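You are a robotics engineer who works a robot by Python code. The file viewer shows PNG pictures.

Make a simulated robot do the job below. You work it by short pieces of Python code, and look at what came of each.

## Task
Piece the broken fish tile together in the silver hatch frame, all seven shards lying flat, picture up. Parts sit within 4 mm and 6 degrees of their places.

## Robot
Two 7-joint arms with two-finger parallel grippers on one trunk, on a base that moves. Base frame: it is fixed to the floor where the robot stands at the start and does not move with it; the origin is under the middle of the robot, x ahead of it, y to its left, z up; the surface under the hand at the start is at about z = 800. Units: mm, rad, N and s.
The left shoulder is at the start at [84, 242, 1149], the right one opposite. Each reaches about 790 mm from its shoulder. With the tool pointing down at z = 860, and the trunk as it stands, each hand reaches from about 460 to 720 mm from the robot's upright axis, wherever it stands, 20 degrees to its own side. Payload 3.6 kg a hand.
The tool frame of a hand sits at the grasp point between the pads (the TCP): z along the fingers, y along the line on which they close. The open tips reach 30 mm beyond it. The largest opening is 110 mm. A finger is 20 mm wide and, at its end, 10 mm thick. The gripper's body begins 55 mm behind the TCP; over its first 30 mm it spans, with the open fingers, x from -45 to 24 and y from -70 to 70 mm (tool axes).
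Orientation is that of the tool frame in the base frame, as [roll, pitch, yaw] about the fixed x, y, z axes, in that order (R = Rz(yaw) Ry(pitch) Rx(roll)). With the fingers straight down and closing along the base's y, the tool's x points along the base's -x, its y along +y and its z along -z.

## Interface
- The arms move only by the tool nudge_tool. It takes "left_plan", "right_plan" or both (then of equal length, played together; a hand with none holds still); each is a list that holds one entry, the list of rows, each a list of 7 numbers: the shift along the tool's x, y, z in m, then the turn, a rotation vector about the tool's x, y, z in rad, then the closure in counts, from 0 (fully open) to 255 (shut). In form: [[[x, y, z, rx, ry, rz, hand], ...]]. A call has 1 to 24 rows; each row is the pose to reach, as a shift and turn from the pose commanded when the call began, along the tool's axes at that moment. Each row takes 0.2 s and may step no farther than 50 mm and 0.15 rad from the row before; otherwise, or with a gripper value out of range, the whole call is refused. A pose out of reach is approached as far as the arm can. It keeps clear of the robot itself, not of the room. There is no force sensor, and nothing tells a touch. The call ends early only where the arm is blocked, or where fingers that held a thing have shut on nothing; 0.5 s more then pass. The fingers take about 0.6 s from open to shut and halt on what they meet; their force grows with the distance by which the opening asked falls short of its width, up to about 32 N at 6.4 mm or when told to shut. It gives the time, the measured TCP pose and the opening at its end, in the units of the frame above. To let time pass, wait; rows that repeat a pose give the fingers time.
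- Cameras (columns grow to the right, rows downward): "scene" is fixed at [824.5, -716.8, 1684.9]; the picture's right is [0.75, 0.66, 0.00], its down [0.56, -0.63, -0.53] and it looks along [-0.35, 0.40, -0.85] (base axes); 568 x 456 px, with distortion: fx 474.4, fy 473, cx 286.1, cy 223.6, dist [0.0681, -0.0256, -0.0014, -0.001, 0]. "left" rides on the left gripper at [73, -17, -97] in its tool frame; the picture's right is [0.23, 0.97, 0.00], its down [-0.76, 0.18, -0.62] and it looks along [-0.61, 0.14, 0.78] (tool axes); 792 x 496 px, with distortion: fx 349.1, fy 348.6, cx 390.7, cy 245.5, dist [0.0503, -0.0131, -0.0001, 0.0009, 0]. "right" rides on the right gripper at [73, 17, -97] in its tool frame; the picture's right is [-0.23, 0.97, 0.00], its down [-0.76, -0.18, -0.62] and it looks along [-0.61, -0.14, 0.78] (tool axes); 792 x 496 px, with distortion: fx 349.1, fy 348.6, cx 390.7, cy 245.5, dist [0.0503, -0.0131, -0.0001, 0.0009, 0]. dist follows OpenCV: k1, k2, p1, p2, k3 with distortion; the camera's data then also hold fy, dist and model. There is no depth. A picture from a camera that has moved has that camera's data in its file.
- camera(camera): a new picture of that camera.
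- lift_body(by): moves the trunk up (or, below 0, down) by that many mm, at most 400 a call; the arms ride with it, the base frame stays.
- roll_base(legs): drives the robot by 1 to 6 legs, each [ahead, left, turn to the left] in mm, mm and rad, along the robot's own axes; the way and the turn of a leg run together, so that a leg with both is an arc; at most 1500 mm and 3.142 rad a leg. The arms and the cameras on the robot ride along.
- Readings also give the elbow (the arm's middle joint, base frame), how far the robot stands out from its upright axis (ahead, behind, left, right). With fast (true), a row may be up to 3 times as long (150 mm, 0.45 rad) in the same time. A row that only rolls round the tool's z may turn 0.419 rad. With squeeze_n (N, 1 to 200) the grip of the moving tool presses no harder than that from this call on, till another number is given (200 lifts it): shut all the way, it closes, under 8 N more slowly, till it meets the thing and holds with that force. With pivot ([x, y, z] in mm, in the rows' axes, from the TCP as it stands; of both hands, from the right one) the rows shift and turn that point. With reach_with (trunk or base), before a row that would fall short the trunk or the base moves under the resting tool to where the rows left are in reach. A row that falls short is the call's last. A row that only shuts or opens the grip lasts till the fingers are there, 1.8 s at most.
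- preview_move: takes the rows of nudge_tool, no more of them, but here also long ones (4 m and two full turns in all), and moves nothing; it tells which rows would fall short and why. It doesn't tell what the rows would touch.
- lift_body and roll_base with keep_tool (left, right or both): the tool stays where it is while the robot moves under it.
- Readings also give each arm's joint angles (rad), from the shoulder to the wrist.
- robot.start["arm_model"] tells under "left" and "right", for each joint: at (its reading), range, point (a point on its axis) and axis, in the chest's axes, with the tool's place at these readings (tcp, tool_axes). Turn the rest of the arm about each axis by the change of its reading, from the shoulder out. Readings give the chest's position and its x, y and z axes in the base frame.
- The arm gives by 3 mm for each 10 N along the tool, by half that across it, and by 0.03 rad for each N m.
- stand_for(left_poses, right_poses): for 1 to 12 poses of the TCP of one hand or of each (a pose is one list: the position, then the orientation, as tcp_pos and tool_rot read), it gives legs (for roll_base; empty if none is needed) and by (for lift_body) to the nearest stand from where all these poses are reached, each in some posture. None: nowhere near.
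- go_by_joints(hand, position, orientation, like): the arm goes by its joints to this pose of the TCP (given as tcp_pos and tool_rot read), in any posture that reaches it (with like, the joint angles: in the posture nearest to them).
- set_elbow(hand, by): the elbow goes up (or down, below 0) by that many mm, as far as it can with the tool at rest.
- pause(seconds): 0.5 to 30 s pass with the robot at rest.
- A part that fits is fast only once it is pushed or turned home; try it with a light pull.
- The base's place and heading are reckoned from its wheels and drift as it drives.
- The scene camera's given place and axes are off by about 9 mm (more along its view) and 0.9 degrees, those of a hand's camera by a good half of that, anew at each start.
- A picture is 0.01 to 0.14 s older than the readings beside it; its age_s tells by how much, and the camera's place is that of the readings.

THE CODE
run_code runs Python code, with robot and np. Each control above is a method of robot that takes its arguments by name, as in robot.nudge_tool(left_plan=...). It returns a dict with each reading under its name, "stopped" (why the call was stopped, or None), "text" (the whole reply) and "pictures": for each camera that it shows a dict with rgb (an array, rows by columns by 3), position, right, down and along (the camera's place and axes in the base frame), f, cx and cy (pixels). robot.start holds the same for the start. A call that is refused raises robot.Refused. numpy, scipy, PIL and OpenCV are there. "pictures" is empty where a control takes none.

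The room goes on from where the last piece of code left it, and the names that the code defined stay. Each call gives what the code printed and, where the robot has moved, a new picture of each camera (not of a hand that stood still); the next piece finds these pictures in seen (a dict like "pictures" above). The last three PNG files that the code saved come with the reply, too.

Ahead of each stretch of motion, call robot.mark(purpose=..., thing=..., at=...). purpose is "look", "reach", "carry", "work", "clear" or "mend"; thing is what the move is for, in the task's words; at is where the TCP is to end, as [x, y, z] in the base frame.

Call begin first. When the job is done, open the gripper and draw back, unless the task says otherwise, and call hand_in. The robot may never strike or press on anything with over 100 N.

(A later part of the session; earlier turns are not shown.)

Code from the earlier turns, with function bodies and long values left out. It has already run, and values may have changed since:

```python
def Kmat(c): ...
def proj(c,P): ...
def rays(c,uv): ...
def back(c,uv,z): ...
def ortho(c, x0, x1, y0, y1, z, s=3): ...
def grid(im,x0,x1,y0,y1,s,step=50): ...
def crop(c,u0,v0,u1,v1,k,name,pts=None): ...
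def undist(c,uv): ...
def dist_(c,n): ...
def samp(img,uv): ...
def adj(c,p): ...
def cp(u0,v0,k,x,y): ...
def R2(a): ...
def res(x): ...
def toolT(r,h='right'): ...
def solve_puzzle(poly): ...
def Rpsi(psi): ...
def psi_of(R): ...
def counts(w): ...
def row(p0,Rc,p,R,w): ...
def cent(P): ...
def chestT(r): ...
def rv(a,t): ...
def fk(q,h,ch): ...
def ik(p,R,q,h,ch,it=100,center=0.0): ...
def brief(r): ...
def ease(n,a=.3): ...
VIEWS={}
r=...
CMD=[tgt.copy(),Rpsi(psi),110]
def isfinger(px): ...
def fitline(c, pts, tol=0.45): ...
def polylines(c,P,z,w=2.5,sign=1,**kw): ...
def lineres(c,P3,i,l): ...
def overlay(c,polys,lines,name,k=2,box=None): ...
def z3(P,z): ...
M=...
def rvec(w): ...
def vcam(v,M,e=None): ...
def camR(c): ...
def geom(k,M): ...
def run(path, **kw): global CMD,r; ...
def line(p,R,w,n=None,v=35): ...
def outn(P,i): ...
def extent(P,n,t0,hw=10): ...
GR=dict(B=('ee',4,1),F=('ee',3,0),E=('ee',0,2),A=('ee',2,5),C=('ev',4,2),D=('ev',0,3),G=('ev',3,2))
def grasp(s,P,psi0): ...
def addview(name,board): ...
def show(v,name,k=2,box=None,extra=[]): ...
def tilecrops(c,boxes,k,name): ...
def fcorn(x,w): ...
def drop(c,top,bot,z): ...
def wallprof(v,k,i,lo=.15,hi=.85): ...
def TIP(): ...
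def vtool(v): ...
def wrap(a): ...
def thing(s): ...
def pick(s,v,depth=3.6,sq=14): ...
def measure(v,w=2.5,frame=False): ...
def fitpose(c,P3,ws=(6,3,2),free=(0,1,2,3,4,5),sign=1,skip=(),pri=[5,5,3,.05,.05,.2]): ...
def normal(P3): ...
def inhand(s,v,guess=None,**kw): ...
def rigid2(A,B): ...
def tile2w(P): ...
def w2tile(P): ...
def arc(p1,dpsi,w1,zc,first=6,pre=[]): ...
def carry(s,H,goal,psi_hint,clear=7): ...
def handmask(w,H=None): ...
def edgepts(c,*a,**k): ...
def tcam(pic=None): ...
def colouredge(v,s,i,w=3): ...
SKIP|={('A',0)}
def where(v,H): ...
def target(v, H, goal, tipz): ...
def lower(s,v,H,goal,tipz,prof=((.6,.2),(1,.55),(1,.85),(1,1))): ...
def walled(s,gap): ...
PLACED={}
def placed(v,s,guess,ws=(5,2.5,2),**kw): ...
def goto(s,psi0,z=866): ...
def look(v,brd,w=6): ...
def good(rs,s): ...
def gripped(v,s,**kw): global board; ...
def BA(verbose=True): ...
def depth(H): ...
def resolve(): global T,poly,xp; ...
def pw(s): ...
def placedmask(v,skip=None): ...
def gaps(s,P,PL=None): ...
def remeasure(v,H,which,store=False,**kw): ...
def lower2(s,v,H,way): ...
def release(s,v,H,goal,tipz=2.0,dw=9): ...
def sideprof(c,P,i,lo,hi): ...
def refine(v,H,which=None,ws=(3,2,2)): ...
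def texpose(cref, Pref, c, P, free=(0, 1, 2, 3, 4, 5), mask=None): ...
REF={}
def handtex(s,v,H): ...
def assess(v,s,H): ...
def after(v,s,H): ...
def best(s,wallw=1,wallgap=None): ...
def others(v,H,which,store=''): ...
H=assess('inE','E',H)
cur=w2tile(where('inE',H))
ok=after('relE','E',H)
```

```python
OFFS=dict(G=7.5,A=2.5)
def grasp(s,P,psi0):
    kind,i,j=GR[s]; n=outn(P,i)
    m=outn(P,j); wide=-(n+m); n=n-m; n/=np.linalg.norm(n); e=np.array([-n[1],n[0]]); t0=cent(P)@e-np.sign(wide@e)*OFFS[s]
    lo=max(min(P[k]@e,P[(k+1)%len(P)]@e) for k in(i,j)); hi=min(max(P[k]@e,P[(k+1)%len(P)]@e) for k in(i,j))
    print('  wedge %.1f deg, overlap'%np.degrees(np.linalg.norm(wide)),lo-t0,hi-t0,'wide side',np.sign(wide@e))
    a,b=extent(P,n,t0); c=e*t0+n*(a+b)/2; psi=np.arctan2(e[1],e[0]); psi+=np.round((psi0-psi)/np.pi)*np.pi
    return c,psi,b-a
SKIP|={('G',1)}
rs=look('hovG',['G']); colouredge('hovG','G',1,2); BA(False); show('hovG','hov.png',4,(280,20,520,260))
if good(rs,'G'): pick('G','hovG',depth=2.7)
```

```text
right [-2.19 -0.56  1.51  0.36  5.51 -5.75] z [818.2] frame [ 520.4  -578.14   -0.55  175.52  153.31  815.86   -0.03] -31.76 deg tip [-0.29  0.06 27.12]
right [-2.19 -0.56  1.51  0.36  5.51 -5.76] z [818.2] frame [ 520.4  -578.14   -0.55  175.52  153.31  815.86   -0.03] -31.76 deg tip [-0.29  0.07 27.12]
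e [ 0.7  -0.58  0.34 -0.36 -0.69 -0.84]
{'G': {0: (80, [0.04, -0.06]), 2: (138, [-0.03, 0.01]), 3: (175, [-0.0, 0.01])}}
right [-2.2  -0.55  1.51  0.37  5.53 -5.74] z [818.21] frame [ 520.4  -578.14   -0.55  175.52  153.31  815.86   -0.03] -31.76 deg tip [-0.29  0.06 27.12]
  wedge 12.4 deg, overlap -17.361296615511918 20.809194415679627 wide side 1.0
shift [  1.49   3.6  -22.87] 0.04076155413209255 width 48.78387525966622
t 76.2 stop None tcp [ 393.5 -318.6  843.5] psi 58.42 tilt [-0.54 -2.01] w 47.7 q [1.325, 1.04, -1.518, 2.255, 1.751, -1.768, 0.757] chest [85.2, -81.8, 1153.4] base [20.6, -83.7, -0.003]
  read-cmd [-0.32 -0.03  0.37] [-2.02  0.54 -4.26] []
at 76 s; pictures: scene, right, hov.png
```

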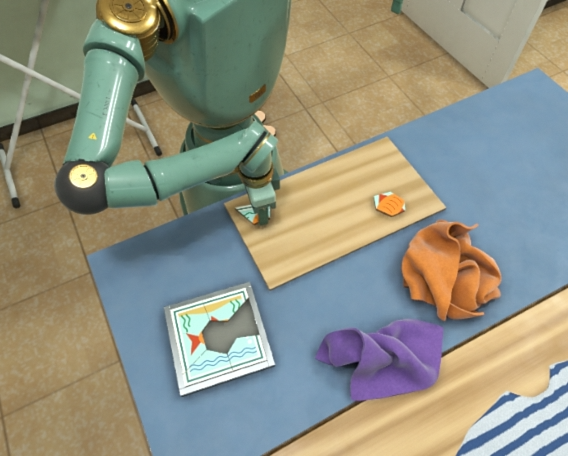

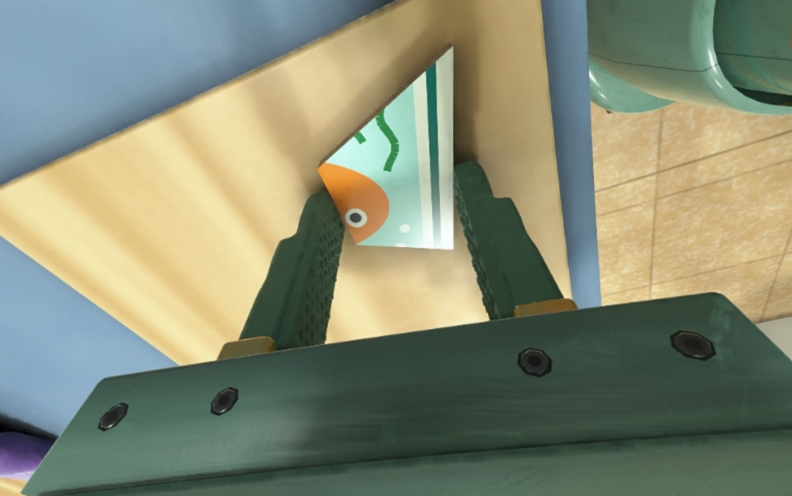

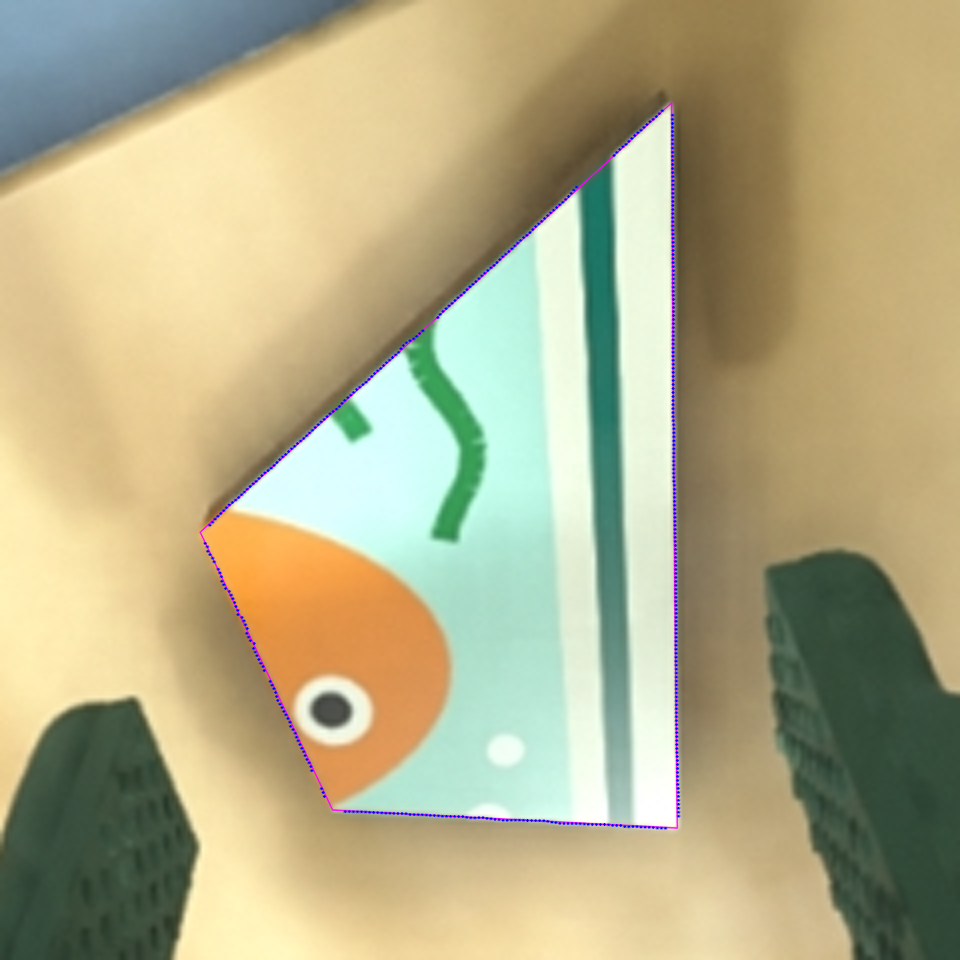

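```python
board=['A']; addview('gripG',[])
REF['G']=(vcam('hovG',M),geom('G',M)); p,R=vtool('gripG')
H,L=inhand('G','gripG',skip=(1,),pri=[5,5,1,.004,.004,.2]); H=handtex('G','gripG',H); resolve()
GG=best('G'); print(gaps('G',GG),gaps('G',GG+[-1.05,5]))
if depth(H)>1.3: carry('G',H,GG+[-1.05,5],-26,clear=7)
```

```text
in hand: depth 1.93 tilt deg [-0.28 -0.  ] moved [ 1.09  0.95 -0.39] {0: (91, [0.02, -0.02]), 2: (156, [-0.04, 0.04]), 3: (172, [-0.03, 0.02])}
  texture fit: left 0.08 of 0.46
  by texture: depth 1.90 tilt [-0.32 -0.18]
puzzle gap, half size [ 0.75 76.08] 0.1642009818235828
{'wall3': array([0.68, 0.8 ]), 'C': array([0.72, 0.76]), 'F': array([0.87, 0.61])} {'wall3': array([-4.32, -4.2 ]), 'C': array([2.66, 2.69]), 'F': array([2.82, 2.55])}
to [ 548.33 -527.6 ] 856.113873822774 -25.697490126118193 -84.35994209957923
every row is in reach
t 79.7 stop None tcp [ 549.3 -527.6  856.7] psi -25.70 tilt [-2.06  0.33] w 47.7 q [1.436, 1.082, -1.44, 1.386, 1.963, -1.679, 1.262] chest [85.4, -81.9, 1153.3] base [20.6, -83.7, -0.003]
  read-cmd [0.97 0.   0.59] [ 0.33  2.06 -0.09] []
at 80 s; pictures: scene, right
```

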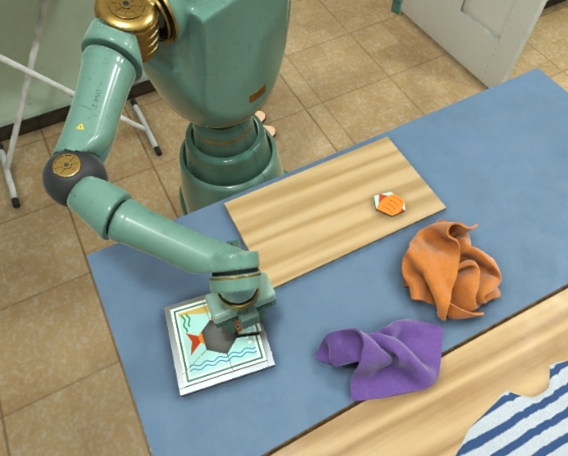

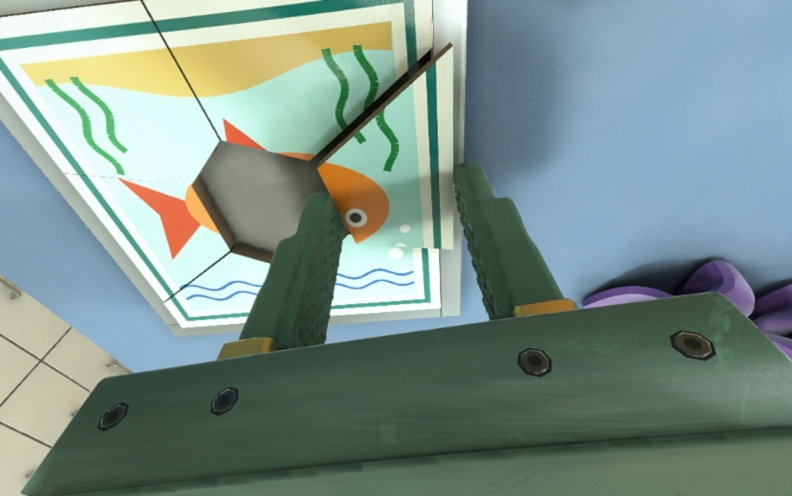

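```python
H=assess('overG','G',H); others('overG',H,'BCDEF')
```

```text
texture fit: left 0.11 of 0.46
  by texture: depth 1.99 tilt [-0.37  0.06]
refined e [-1.87  0.53  0.1  -0.13 -0.77  4.12] +- [0.16 0.14 0.15] rms 1.01 21
tile coords [[23.4, 81.34], [15.95, 38.73], [-21.52, 30.34], [-56.2, 81.07]] bottom over rim [8.21 8.12 8.06 8.12] tips over rim 14.14
{'wall3': array([-4.41, -4.68]), 'C': array([1.75, 1.49]), 'F': array([4.41, 3.93])}
true-cmd [-0.89  0.94  1.01] [2.85 4.26 4.75]
  texture fit: left 0.13 of 0.44
B [[0.15, -0.02], [0.03, -0.02], [0.02, 0.06], [0.06, 0.09], [0.15, 0.07]]
  texture fit: left 0.14 of 0.44
C [[-0.03, -0.07], [-0.03, -0.05], [0.02, -0.01], [0.06, -0.03], [0.06, -0.07]]
  texture fit: left 0.15 of 0.46
D [[0.02, 0.22], [0.03, 0.22], [0.03, 0.22], [0.03, 0.21], [0.02, 0.21]]
  texture fit: left 0.11 of 0.45
E [[0.11, 0.21], [0.11, 0.05], [0.01, 0.07], [0.01, 0.14]]
  texture fit: left 0.16 of 0.48
F [[-0.03, 0.06], [-0.03, 0.09], [-0.01, 0.11], [0.02, 0.1], [0.02, 0.06]]
at 80 s; pictures: o.png
```

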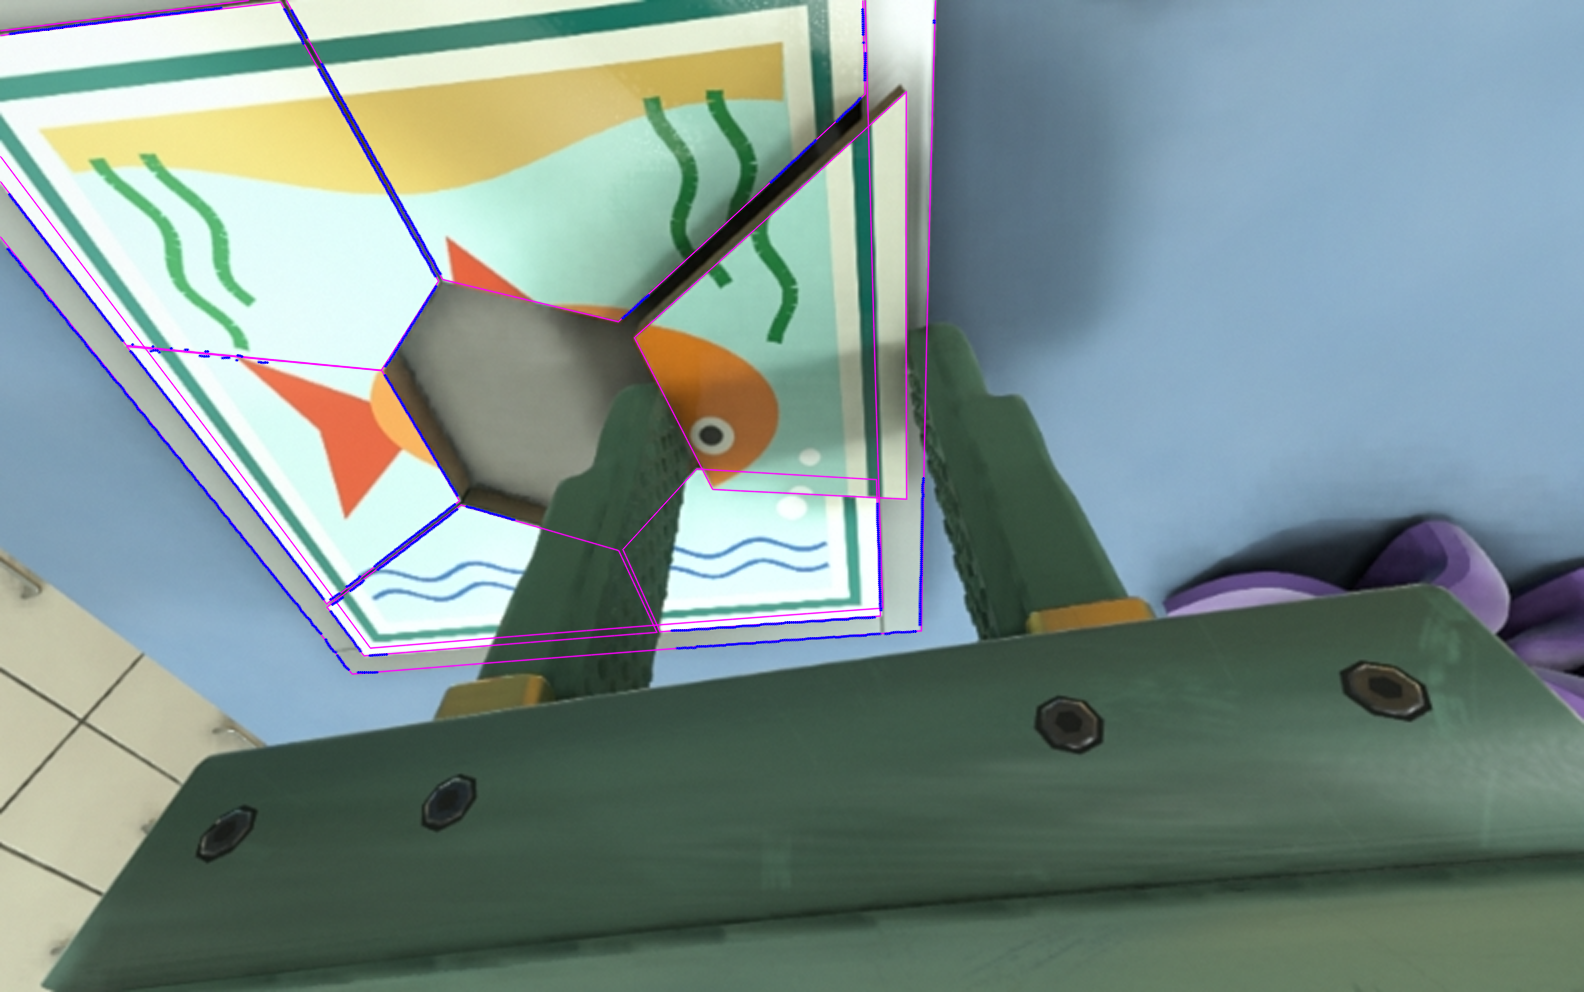

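```python
SKIP|={('B',3),('E',1)}
lower2('G','overG',H,[(GG+[-1.5,5.1],12.5),(GG+[-1.1,4.9],9.8),(GG+[-.8,4],7.9),(GG+[0,1.3],7.6),(GG+[.6,-.65],7.5)])
```

```text
correction [ 0.69 -0.71 -1.64] -0.28 deg
correction [ 0.92 -1.09 -4.34] -0.28 deg
correction [ 0.7  -2.02 -6.24] -0.28 deg
correction [-0.04 -4.73 -6.54] -0.28 deg
correction [-0.56 -6.71 -6.64] -0.28 deg
t 81.0 stop None tcp [ 547.  -535.4  850. ] psi -25.87 tilt [-5.17  5.39] w 47.7 q [1.421, 1.082, -1.436, 1.36, 1.958, -1.662, 1.232] chest [85.9, -80.9, 1153.6] base [20.6, -83.7, -0.003]
  read-cmd [-0.78 -1.09  0.53] [5.39 5.16 1.73] []
at 81 s; pictures: scene, right
```

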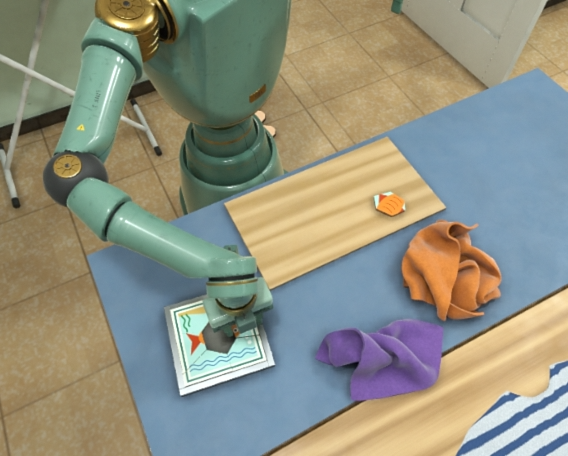

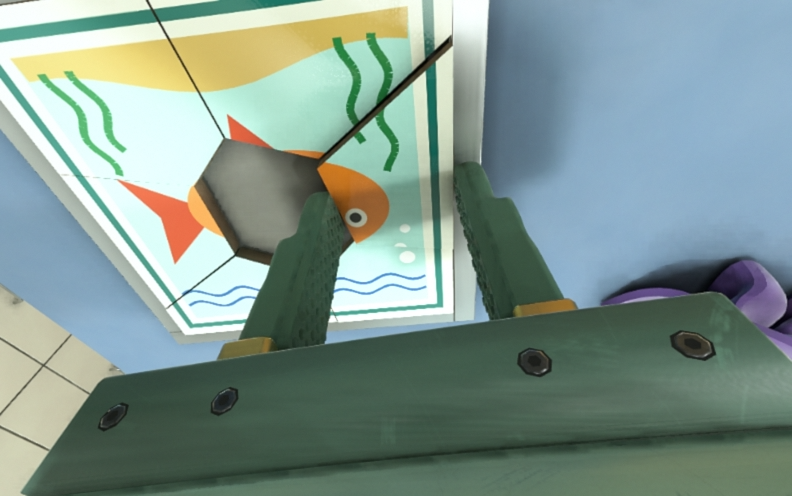

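```python
H=assess('midG','G',H); others('midG',H,'CF')
```

```text
texture fit: left 0.10 of 0.46
  by texture: depth 1.97 tilt [-0.32  0.08]
refined e [-0.7   0.12 -0.22  1.85  0.3  -1.  ] +- [0.17 0.14 0.14] rms 1.01 18
tile coords [[27.06, 75.34], [19.29, 32.79], [-18.24, 24.69], [-52.54, 75.67]] bottom over rim [1.2  1.03 1.09 1.4 ] tips over rim 7.20
{'wall3': array([0.99, 1.31]), 'C': array([1.29, 1.49]), 'F': array([-0.29, -0.45])}
true-cmd [-0.35  0.78  0.71] [6.16 5.53 1.32]
  texture fit: left 0.13 of 0.43
C [[-0.25, -0.04], [-0.25, 0.01], [-0.12, 0.1], [-0.04, 0.07], [-0.03, -0.04]]
  texture fit: left 0.16 of 0.47
F [[0.72, -0.01], [0.74, -0.24], [0.58, -0.4], [0.28, -0.35], [0.28, -0.01]]
at 81 s; pictures: o.png
```

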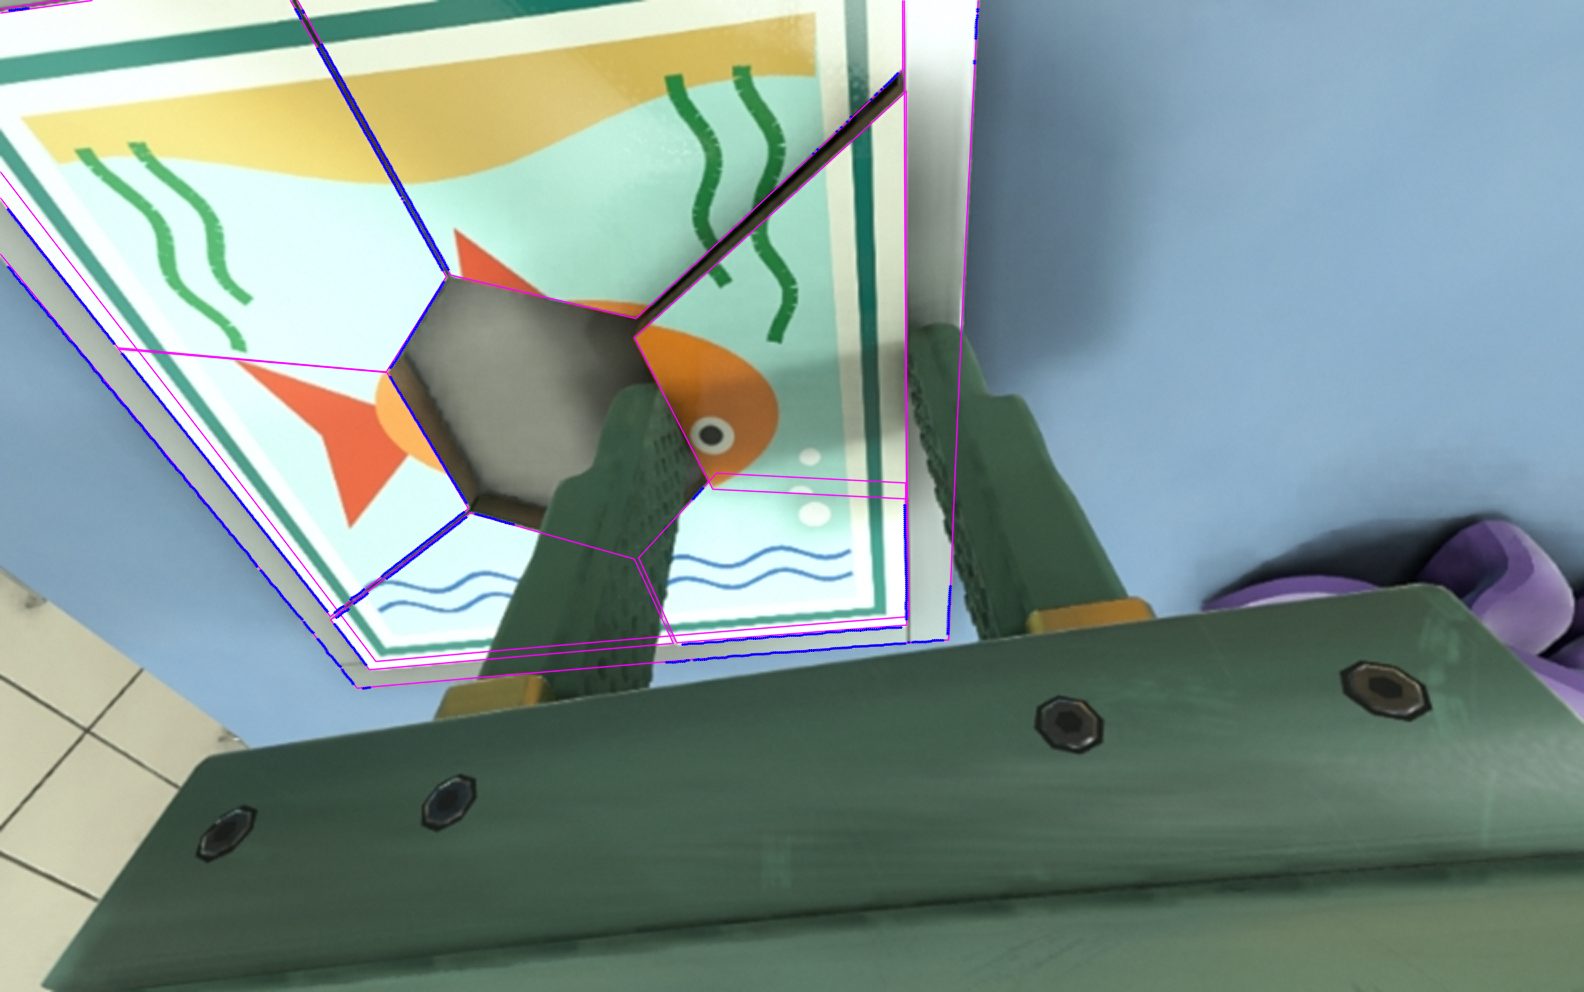

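```python
others('midG',H,'F',store='F')
cur=w2tile(where('midG',H))
lower2('G','midG',H,[(cur,5.7),(cur+[0,0],4.1),(cur+[.1,.7],3.0),(cur+[.15,1.35],2.6)])
```

```text
texture fit: left 0.16 of 0.47
F [[0.72, -0.01], [0.74, -0.24], [0.58, -0.4], [0.28, -0.35], [0.28, -0.01]]
tile coords [[27.06, 75.34], [19.29, 32.79], [-18.24, 24.69], [-52.54, 75.67]] bottom over rim [1.2  1.03 1.09 1.4 ] tips over rim 7.20
correction [ 0.   0.  -1.5] 0.00 deg
correction [ 0.   0.  -3.1] 0.00 deg
correction [ 0.45  0.54 -4.2 ] -0.00 deg
correction [ 0.84  1.07 -4.6 ] 0.00 deg
t 81.9 stop None tcp [ 548.6 -534.   846.9] psi -26.16 tilt [-6.09  1.22] w 47.6 q [1.414, 1.075, -1.436, 1.351, 1.953, -1.653, 1.229] chest [85.7, -81.0, 1153.6] base [20.6, -83.7, -0.003]
  read-cmd [-0.01 -0.76  2.03] [ 1.21  6.09 -3.25] []
at 82 s; pictures: scene, right
```

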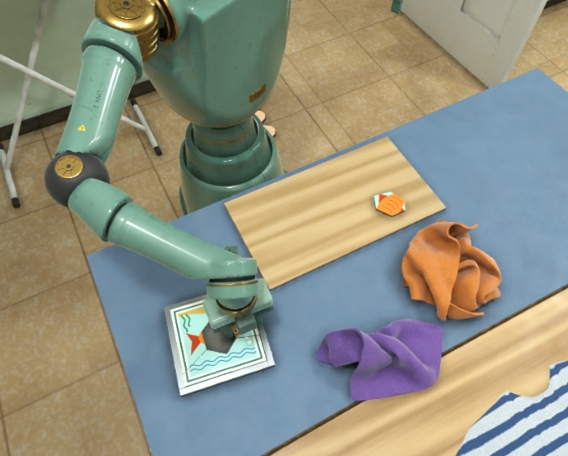

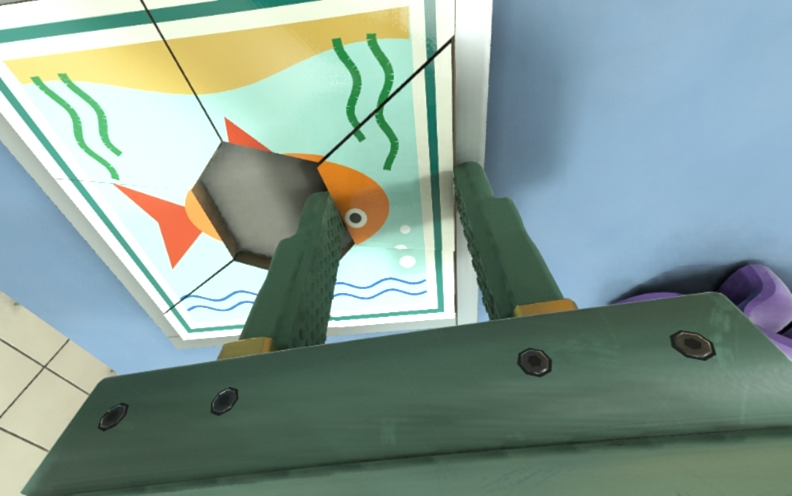

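```python
H=assess('inG','G',H); others('inG',H,'CF')
```

```text
texture fit: left 0.11 of 0.46
  by texture: depth 2.55 tilt [-3.53  0.25]
refined e [-0.48 -0.41  0.98  0.94  0.19  2.34] +- [0.2  0.15 0.13] rms 1.09 19
tile coords [[26.66, 75.01], [19.11, 32.43], [-18.33, 24.16], [-52.84, 74.99]] bottom over rim [-0.03 -0.93 -2.98 -4.17] tips over rim 3.74
{'wall3': array([1.67, 1.65]), 'C': array([0.92, 0.86]), 'F': array([0.39, 0.31])}
true-cmd [-1.29 -0.76  1.85] [ 5.8   6.79 -0.54]
  texture fit: left 0.12 of 0.43
C [[-0.31, -0.07], [-0.31, -0.01], [-0.17, 0.09], [-0.07, 0.06], [-0.06, -0.07]]
  texture fit: left 0.17 of 0.47
F [[0.0, -0.57], [0.01, -0.58], [-0.0, -0.59], [-0.02, -0.59], [-0.02, -0.57]]
at 82 s; pictures: o.png
```

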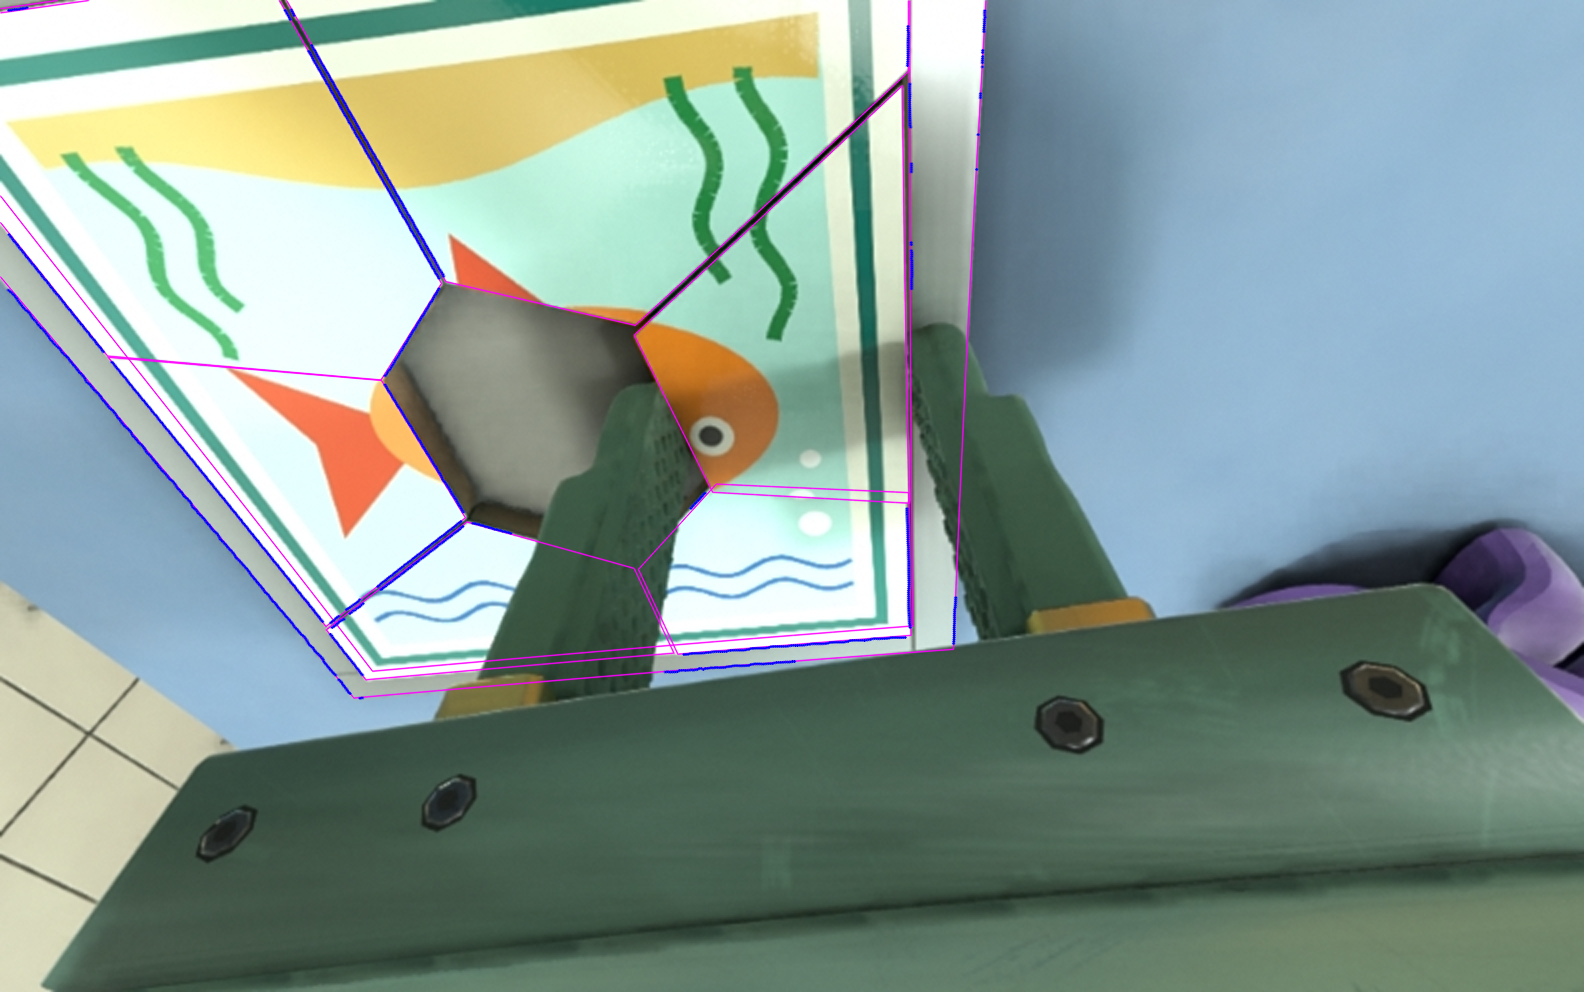

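```python
others('inG',H,'F',store='F')
def shift_tile(du,dv,dz): return np.r_[R2(M['fr'][2])@[du,dv],dz]
tp=CMD[0]+shift_tile(-1.3,-.1,0)
robot.mark(purpose='carry',thing=thing('G')+', into the silver hatch frame',at=tp.tolist())
run([(CMD[0]+shift_tile(-.8,-.1,0),CMD[1],0),(tp,CMD[1],0)])
```

```text
texture fit: left 0.17 of 0.47
F [[0.0, -0.57], [0.01, -0.58], [-0.0, -0.59], [-0.02, -0.59], [-0.02, -0.57]]
t 82.7 stop None tcp [ 547.5 -533.   846. ] psi -26.10 tilt [-3.83 -1.01] w 47.6 q [1.41, 1.079, -1.436, 1.361, 1.944, -1.648, 1.236] chest [86.3, -81.3, 1153.5] base [20.7, -83.8, -0.003]
  read-cmd [ 0.04 -0.36  1.13] [-1.01  3.83 -2.25] []
at 83 s; pictures: scene
```

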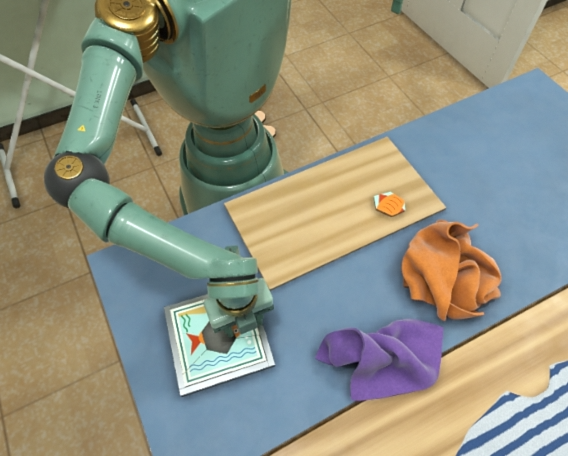

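```python
H=assess('inG2','G',H); others('inG2',H,'CFD')
```

```text
texture fit: left 0.10 of 0.46
  by texture: depth 2.24 tilt [-1.86  0.22]
refined e [-1.02 -0.76  0.4   1.27 -1.42  2.27] +- [0.2  0.14 0.14] rms 0.90 18
tile coords [[26.79, 75.53], [19.22, 32.95], [-18.26, 24.68], [-52.78, 75.51]] bottom over rim [-2.24 -2.75 -3.88 -4.52] tips over rim 2.59
{'wall3': array([1.15, 1.13]), 'C': array([1.27, 1.21]), 'F': array([0.43, 0.39])}
true-cmd [ 0.09 -0.85  0.7 ] [ 1.55  2.85 -1.02]
  texture fit: left 0.12 of 0.43
C [[-0.34, -0.23], [-0.34, -0.15], [-0.15, -0.02], [-0.04, -0.07], [-0.02, -0.23]]
  texture fit: left 0.15 of 0.47
F [[-0.06, -0.12], [-0.05, -0.15], [-0.07, -0.17], [-0.11, -0.16], [-0.11, -0.12]]
  texture fit: left 0.15 of 0.45
D [[-0.06, 0.25], [0.22, 0.25], [0.22, 0.18], [0.06, 0.08], [-0.05, 0.14]]
at 83 s; pictures: o.png
```

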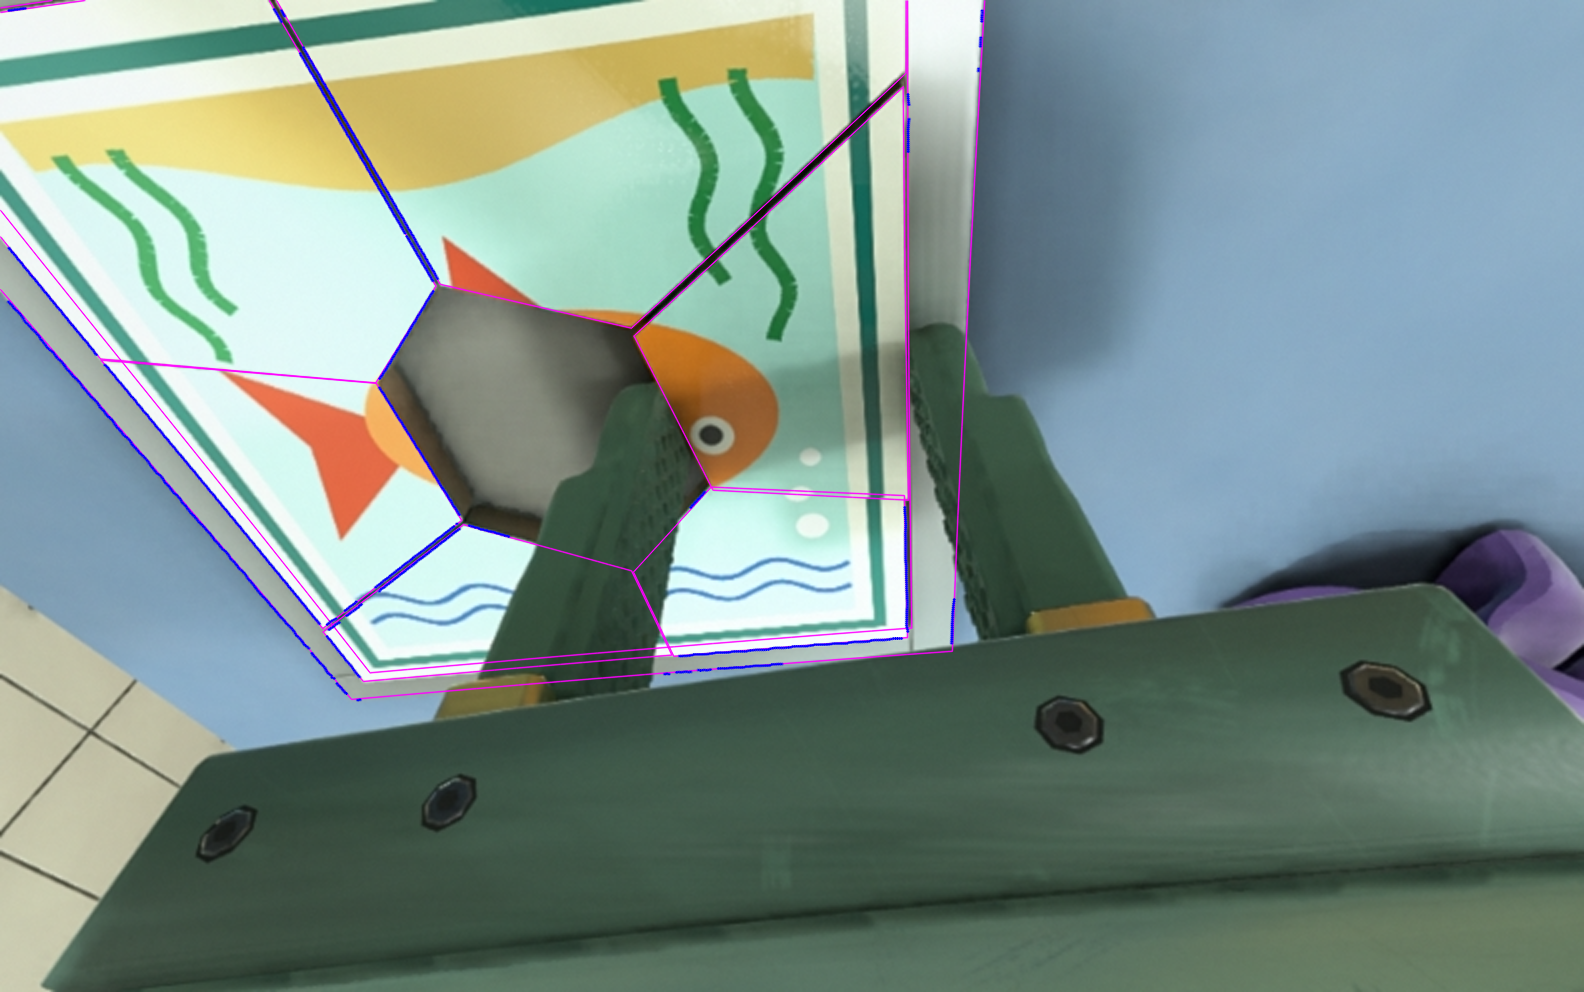

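```python
cur=w2tile(where('inG2',H)); release('G','inG2',H,cur+[-.3,1.1],tipz=2.6,dw=8)
```

```text
tile coords [[26.79, 75.53], [19.22, 32.95], [-18.26, 24.68], [-52.78, 75.51]] bottom over rim [-2.24 -2.75 -3.88 -4.52] tips over rim 2.59
correction [0.32 1.09 0.01] -0.00 deg
t 83.5 stop None tcp [ 547.8 -533.5  844.8] psi -26.10 tilt [-2.95  0.79] w 55.7 q [1.41, 1.079, -1.436, 1.365, 1.944, -1.646, 1.237] chest [86.2, -81.2, 1153.6] base [20.6, -83.7, -0.003]
  read-cmd [ 0.02 -1.95 -0.07] [ 0.78  2.96 -2.26] []
at 84 s; pictures: scene, right
```

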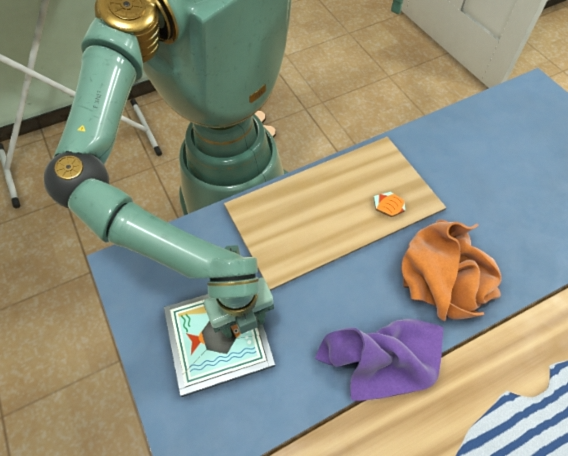

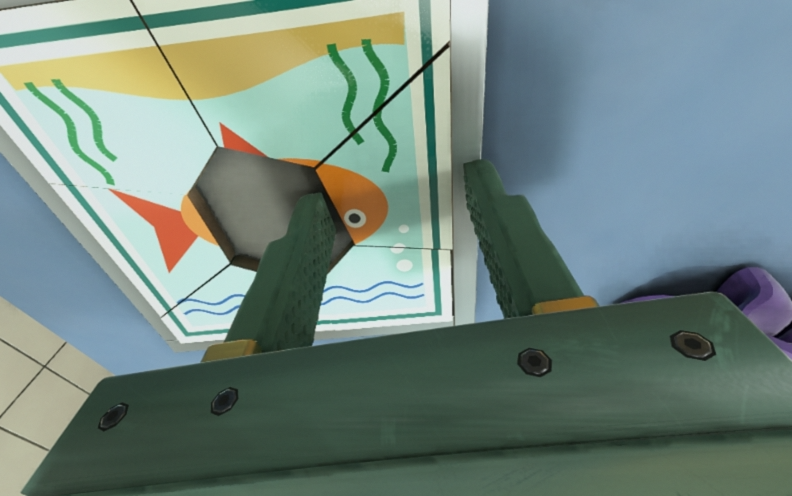

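```python
ok=after('relG','G',H); others('relG',None,'BCDEF',store='BCDEF')
c=vcam('relG',M); hm=handmask(r['right_grip_width'])
for t in PLACED: print(t,gaps(t,PLACED[t]),texpose(*REF[t],c,pw(t),mask=hm)[:,2]-M['fr'][5])
print(ok,gaps('A',best('A')))
```

```text
refined e [ 0.11 -1.28  1.63  1.74  0.69  1.35] +- [0.21 0.14 0.16] rms 0.92 19
tips over rim 2.141597339087639
  texture fit: left 0.09 of 0.46
top over rim [3.93 3.75 3.64 3.76]
  texture fit: left 0.09 of 0.46
[[26.67, 75.83], [19.04, 33.26], [-18.46, 25.03], [-52.94, 75.9]] {'wall3': array([0.76, 0.82]), 'C': array([1.3 , 1.29]), 'F': array([0.6 , 0.63])}
  texture fit: left 0.13 of 0.43
B [[0.15, -0.05], [-0.02, -0.05], [-0.03, 0.07], [0.02, 0.12], [0.15, 0.09]]
  texture fit: left 0.12 of 0.43
C [[-0.2, -0.08], [-0.2, -0.03], [-0.07, 0.05], [0.0, 0.03], [0.02, -0.08]]
  texture fit: left 0.17 of 0.43
D [[-0.0, 0.24], [0.14, 0.24], [0.14, 0.2], [0.06, 0.15], [0.0, 0.18]]
  texture fit: left 0.10 of 0.45
E [[0.14, 0.22], [0.14, 0.06], [0.05, 0.08], [0.04, 0.16]]
  texture fit: left 0.15 of 0.47
F [[0.04, -0.09], [0.05, -0.11], [0.03, -0.12], [0.01, -0.12], [0.01, -0.09]]
  texture fit: left 0.13 of 0.44
B {'wall0': array([0.7 , 0.61]), 'wall4': array([0.54, 0.51]), 'C': array([0.95, 0.86]), 'E': array([-0.01,  0.24])} [3.24 3.16 3.18 3.22 3.28]
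  texture fit: left 0.15 of 0.47
F {'wall3': array([1.85, 1.73]), 'wall4': array([0.57, 0.35]), 'G': array([0.68, 0.64]), 'D': array([0.02, 0.03])} [3.47 3.44 3.45 3.5  3.53]
  texture fit: left 0.17 of 0.42
D {'wall0': array([0.98, 0.8 ]), 'wall1': array([0.54, 0.45]), 'F': array([0.03, 0.02]), 'E': array([0.74, 1.01])} [2.83 2.94 2.79 2.49 2.59]
  texture fit: left 0.12 of 0.44
C {'wall4': array([0.46, 0.31]), 'wall0': array([0.74, 0.75]), 'B': array([0.86, 0.95]), 'G': array([1.47, 1.33])} [3.39 3.55 3.7  3.55 3.22]
  texture fit: left 0.10 of 0.45
E {'wall0': array([1.03, 0.43]), 'D': array([1.02, 0.75]), 'B': array([ 0.24, -0.01])} [2.81 2.75 2.37 2.38]
  texture fit: left 0.09 of 0.46
G {'wall3': array([0.76, 0.82]), 'C': array([1.33, 1.47]), 'F': array([0.64, 0.68])} [3.93 3.75 3.64 3.77]
True {'C': array([0.84, 0.59]), 'G': array([0.66, 0.55]), 'F': array([0.53, 0.55]), 'D': array([0.8 , 0.91]), 'E': array([0.21, 0.63]), 'B': array([0.67, 0.72])}
at 84 s; pictures: o.png
```

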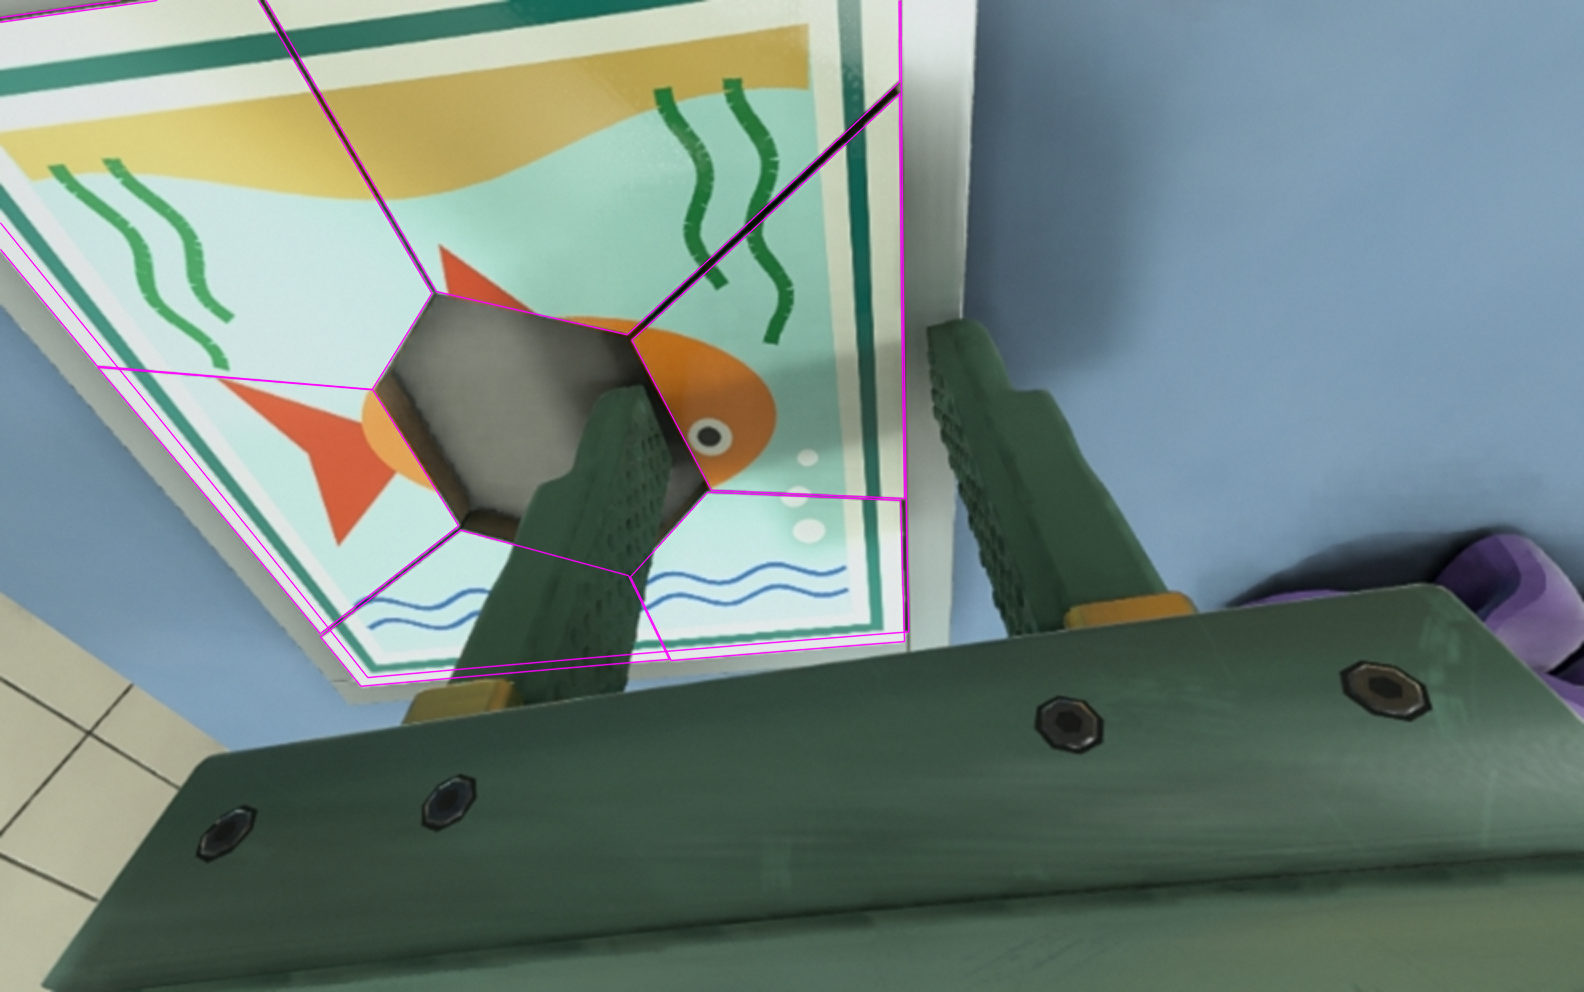

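```python
OFFS['A']=1.8
goto('A',-50)
```

```text
wedge 3.9 deg, overlap -10.279974662171583 11.518452510480245 wide side -1.0
[ 601.87 -115.3 ] [-49.5  -23.52] 65.11313732026537
every row is in reach
t 87.2 stop None tcp [ 601.8 -116.9  866.6] psi -49.37 tilt [-2.83 -3.75] w 77.9 q [1.593, 0.124, -1.625, 1.072, 1.998, -1.726, 2.351] chest [84.3, -82.0, 1153.6] base [20.6, -83.7, -0.003]
  read-cmd [ 0.17 -1.79  0.6 ] [-3.75  2.84  2.29] []
at 87 s; pictures: scene, right
```

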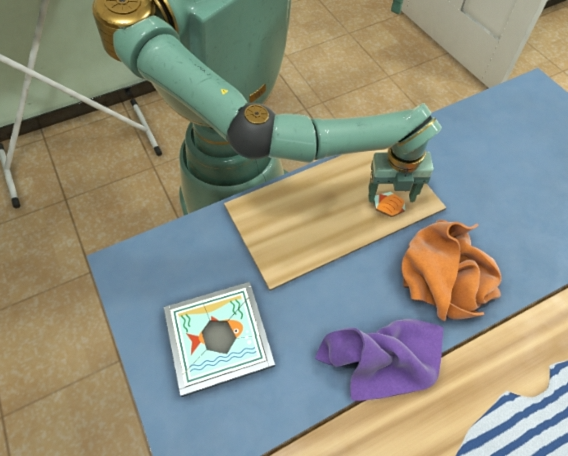

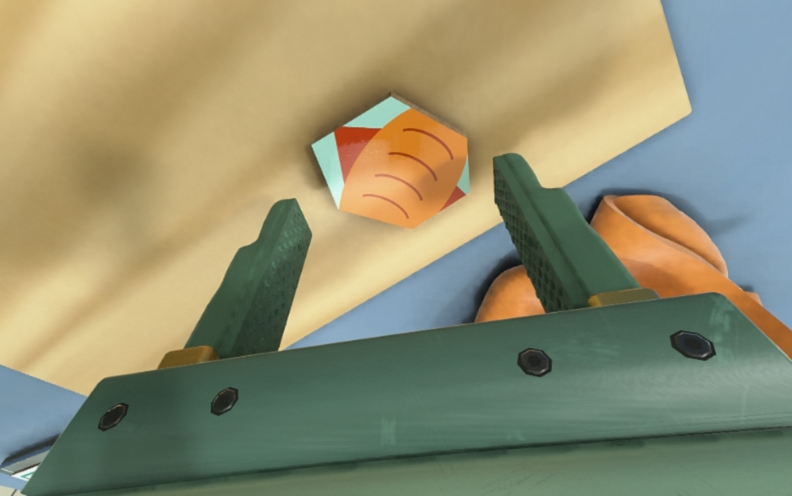

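```python
SKIP|={('A',1),('A',4)}
rs=look('hovA',['A'])
c=vcam('hovA',M)
for it in range(2):
    c=vcam('hovA',M); VIEWS['hovA']['L']['A']=polylines(c,geom('A',M),0,w=1.5,sign=0); BA(False)
c=vcam('hovA',M); print({i:(l[1],(lineres(c,geom('A',M),i,l)-M['bias'][1]).round(2).tolist()) for i,l in VIEWS['hovA']['L']['A'].items()})
show('hovA','hov.png',5,(290,60,510,270)); resolve(); print(gaps('A',best('A')))
```

```text
right [-2.22 -0.57  1.45  0.39  5.44 -5.62] z [818.27] frame [ 520.37 -578.17   -0.55  175.49  153.29  815.93   -0.03] -31.77 deg tip [-0.23  0.05 27.08]
right [-2.22 -0.57  1.44  0.39  5.44 -5.62] z [818.28] frame [ 520.37 -578.17   -0.55  175.49  153.29  815.93   -0.03] -31.77 deg tip [-0.23  0.05 27.08]
e [-0.26  0.67  0.01  0.54  0.14 -0.71]
{'A': {2: (63, [0.01, -0.01]), 3: (87, [-0.04, 0.03]), 5: (47, [0.04, -0.05])}}
right [-2.21 -0.56  1.44  0.44  5.41 -5.64] z [818.29] frame [ 520.37 -578.17   -0.55  175.49  153.29  815.94   -0.03] -31.76 deg tip [-0.23  0.05 27.07]
right [-2.21 -0.56  1.44  0.44  5.41 -5.64] z [818.29] frame [ 520.37 -578.17   -0.55  175.49  153.29  815.94   -0.03] -31.76 deg tip [-0.23  0.05 27.08]
{0: (62, [0.03, 0.02]), 1: (70, [0.02, -0.01]), 2: (63, [-0.0, -0.03]), 3: (87, [-0.03, 0.04]), 4: (80, [-0.08, 0.11]), 5: (47, [-0.0, -0.07])}
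puzzle gap, half size [ 0.75 76.06] 0.16538923089106522
{'C': array([0.83, 0.6 ]), 'G': array([0.66, 0.57]), 'F': array([0.54, 0.58]), 'D': array([0.8 , 0.92]), 'E': array([0.24, 0.61]), 'B': array([0.72, 0.72])}
at 87 s; pictures: hov.png
```

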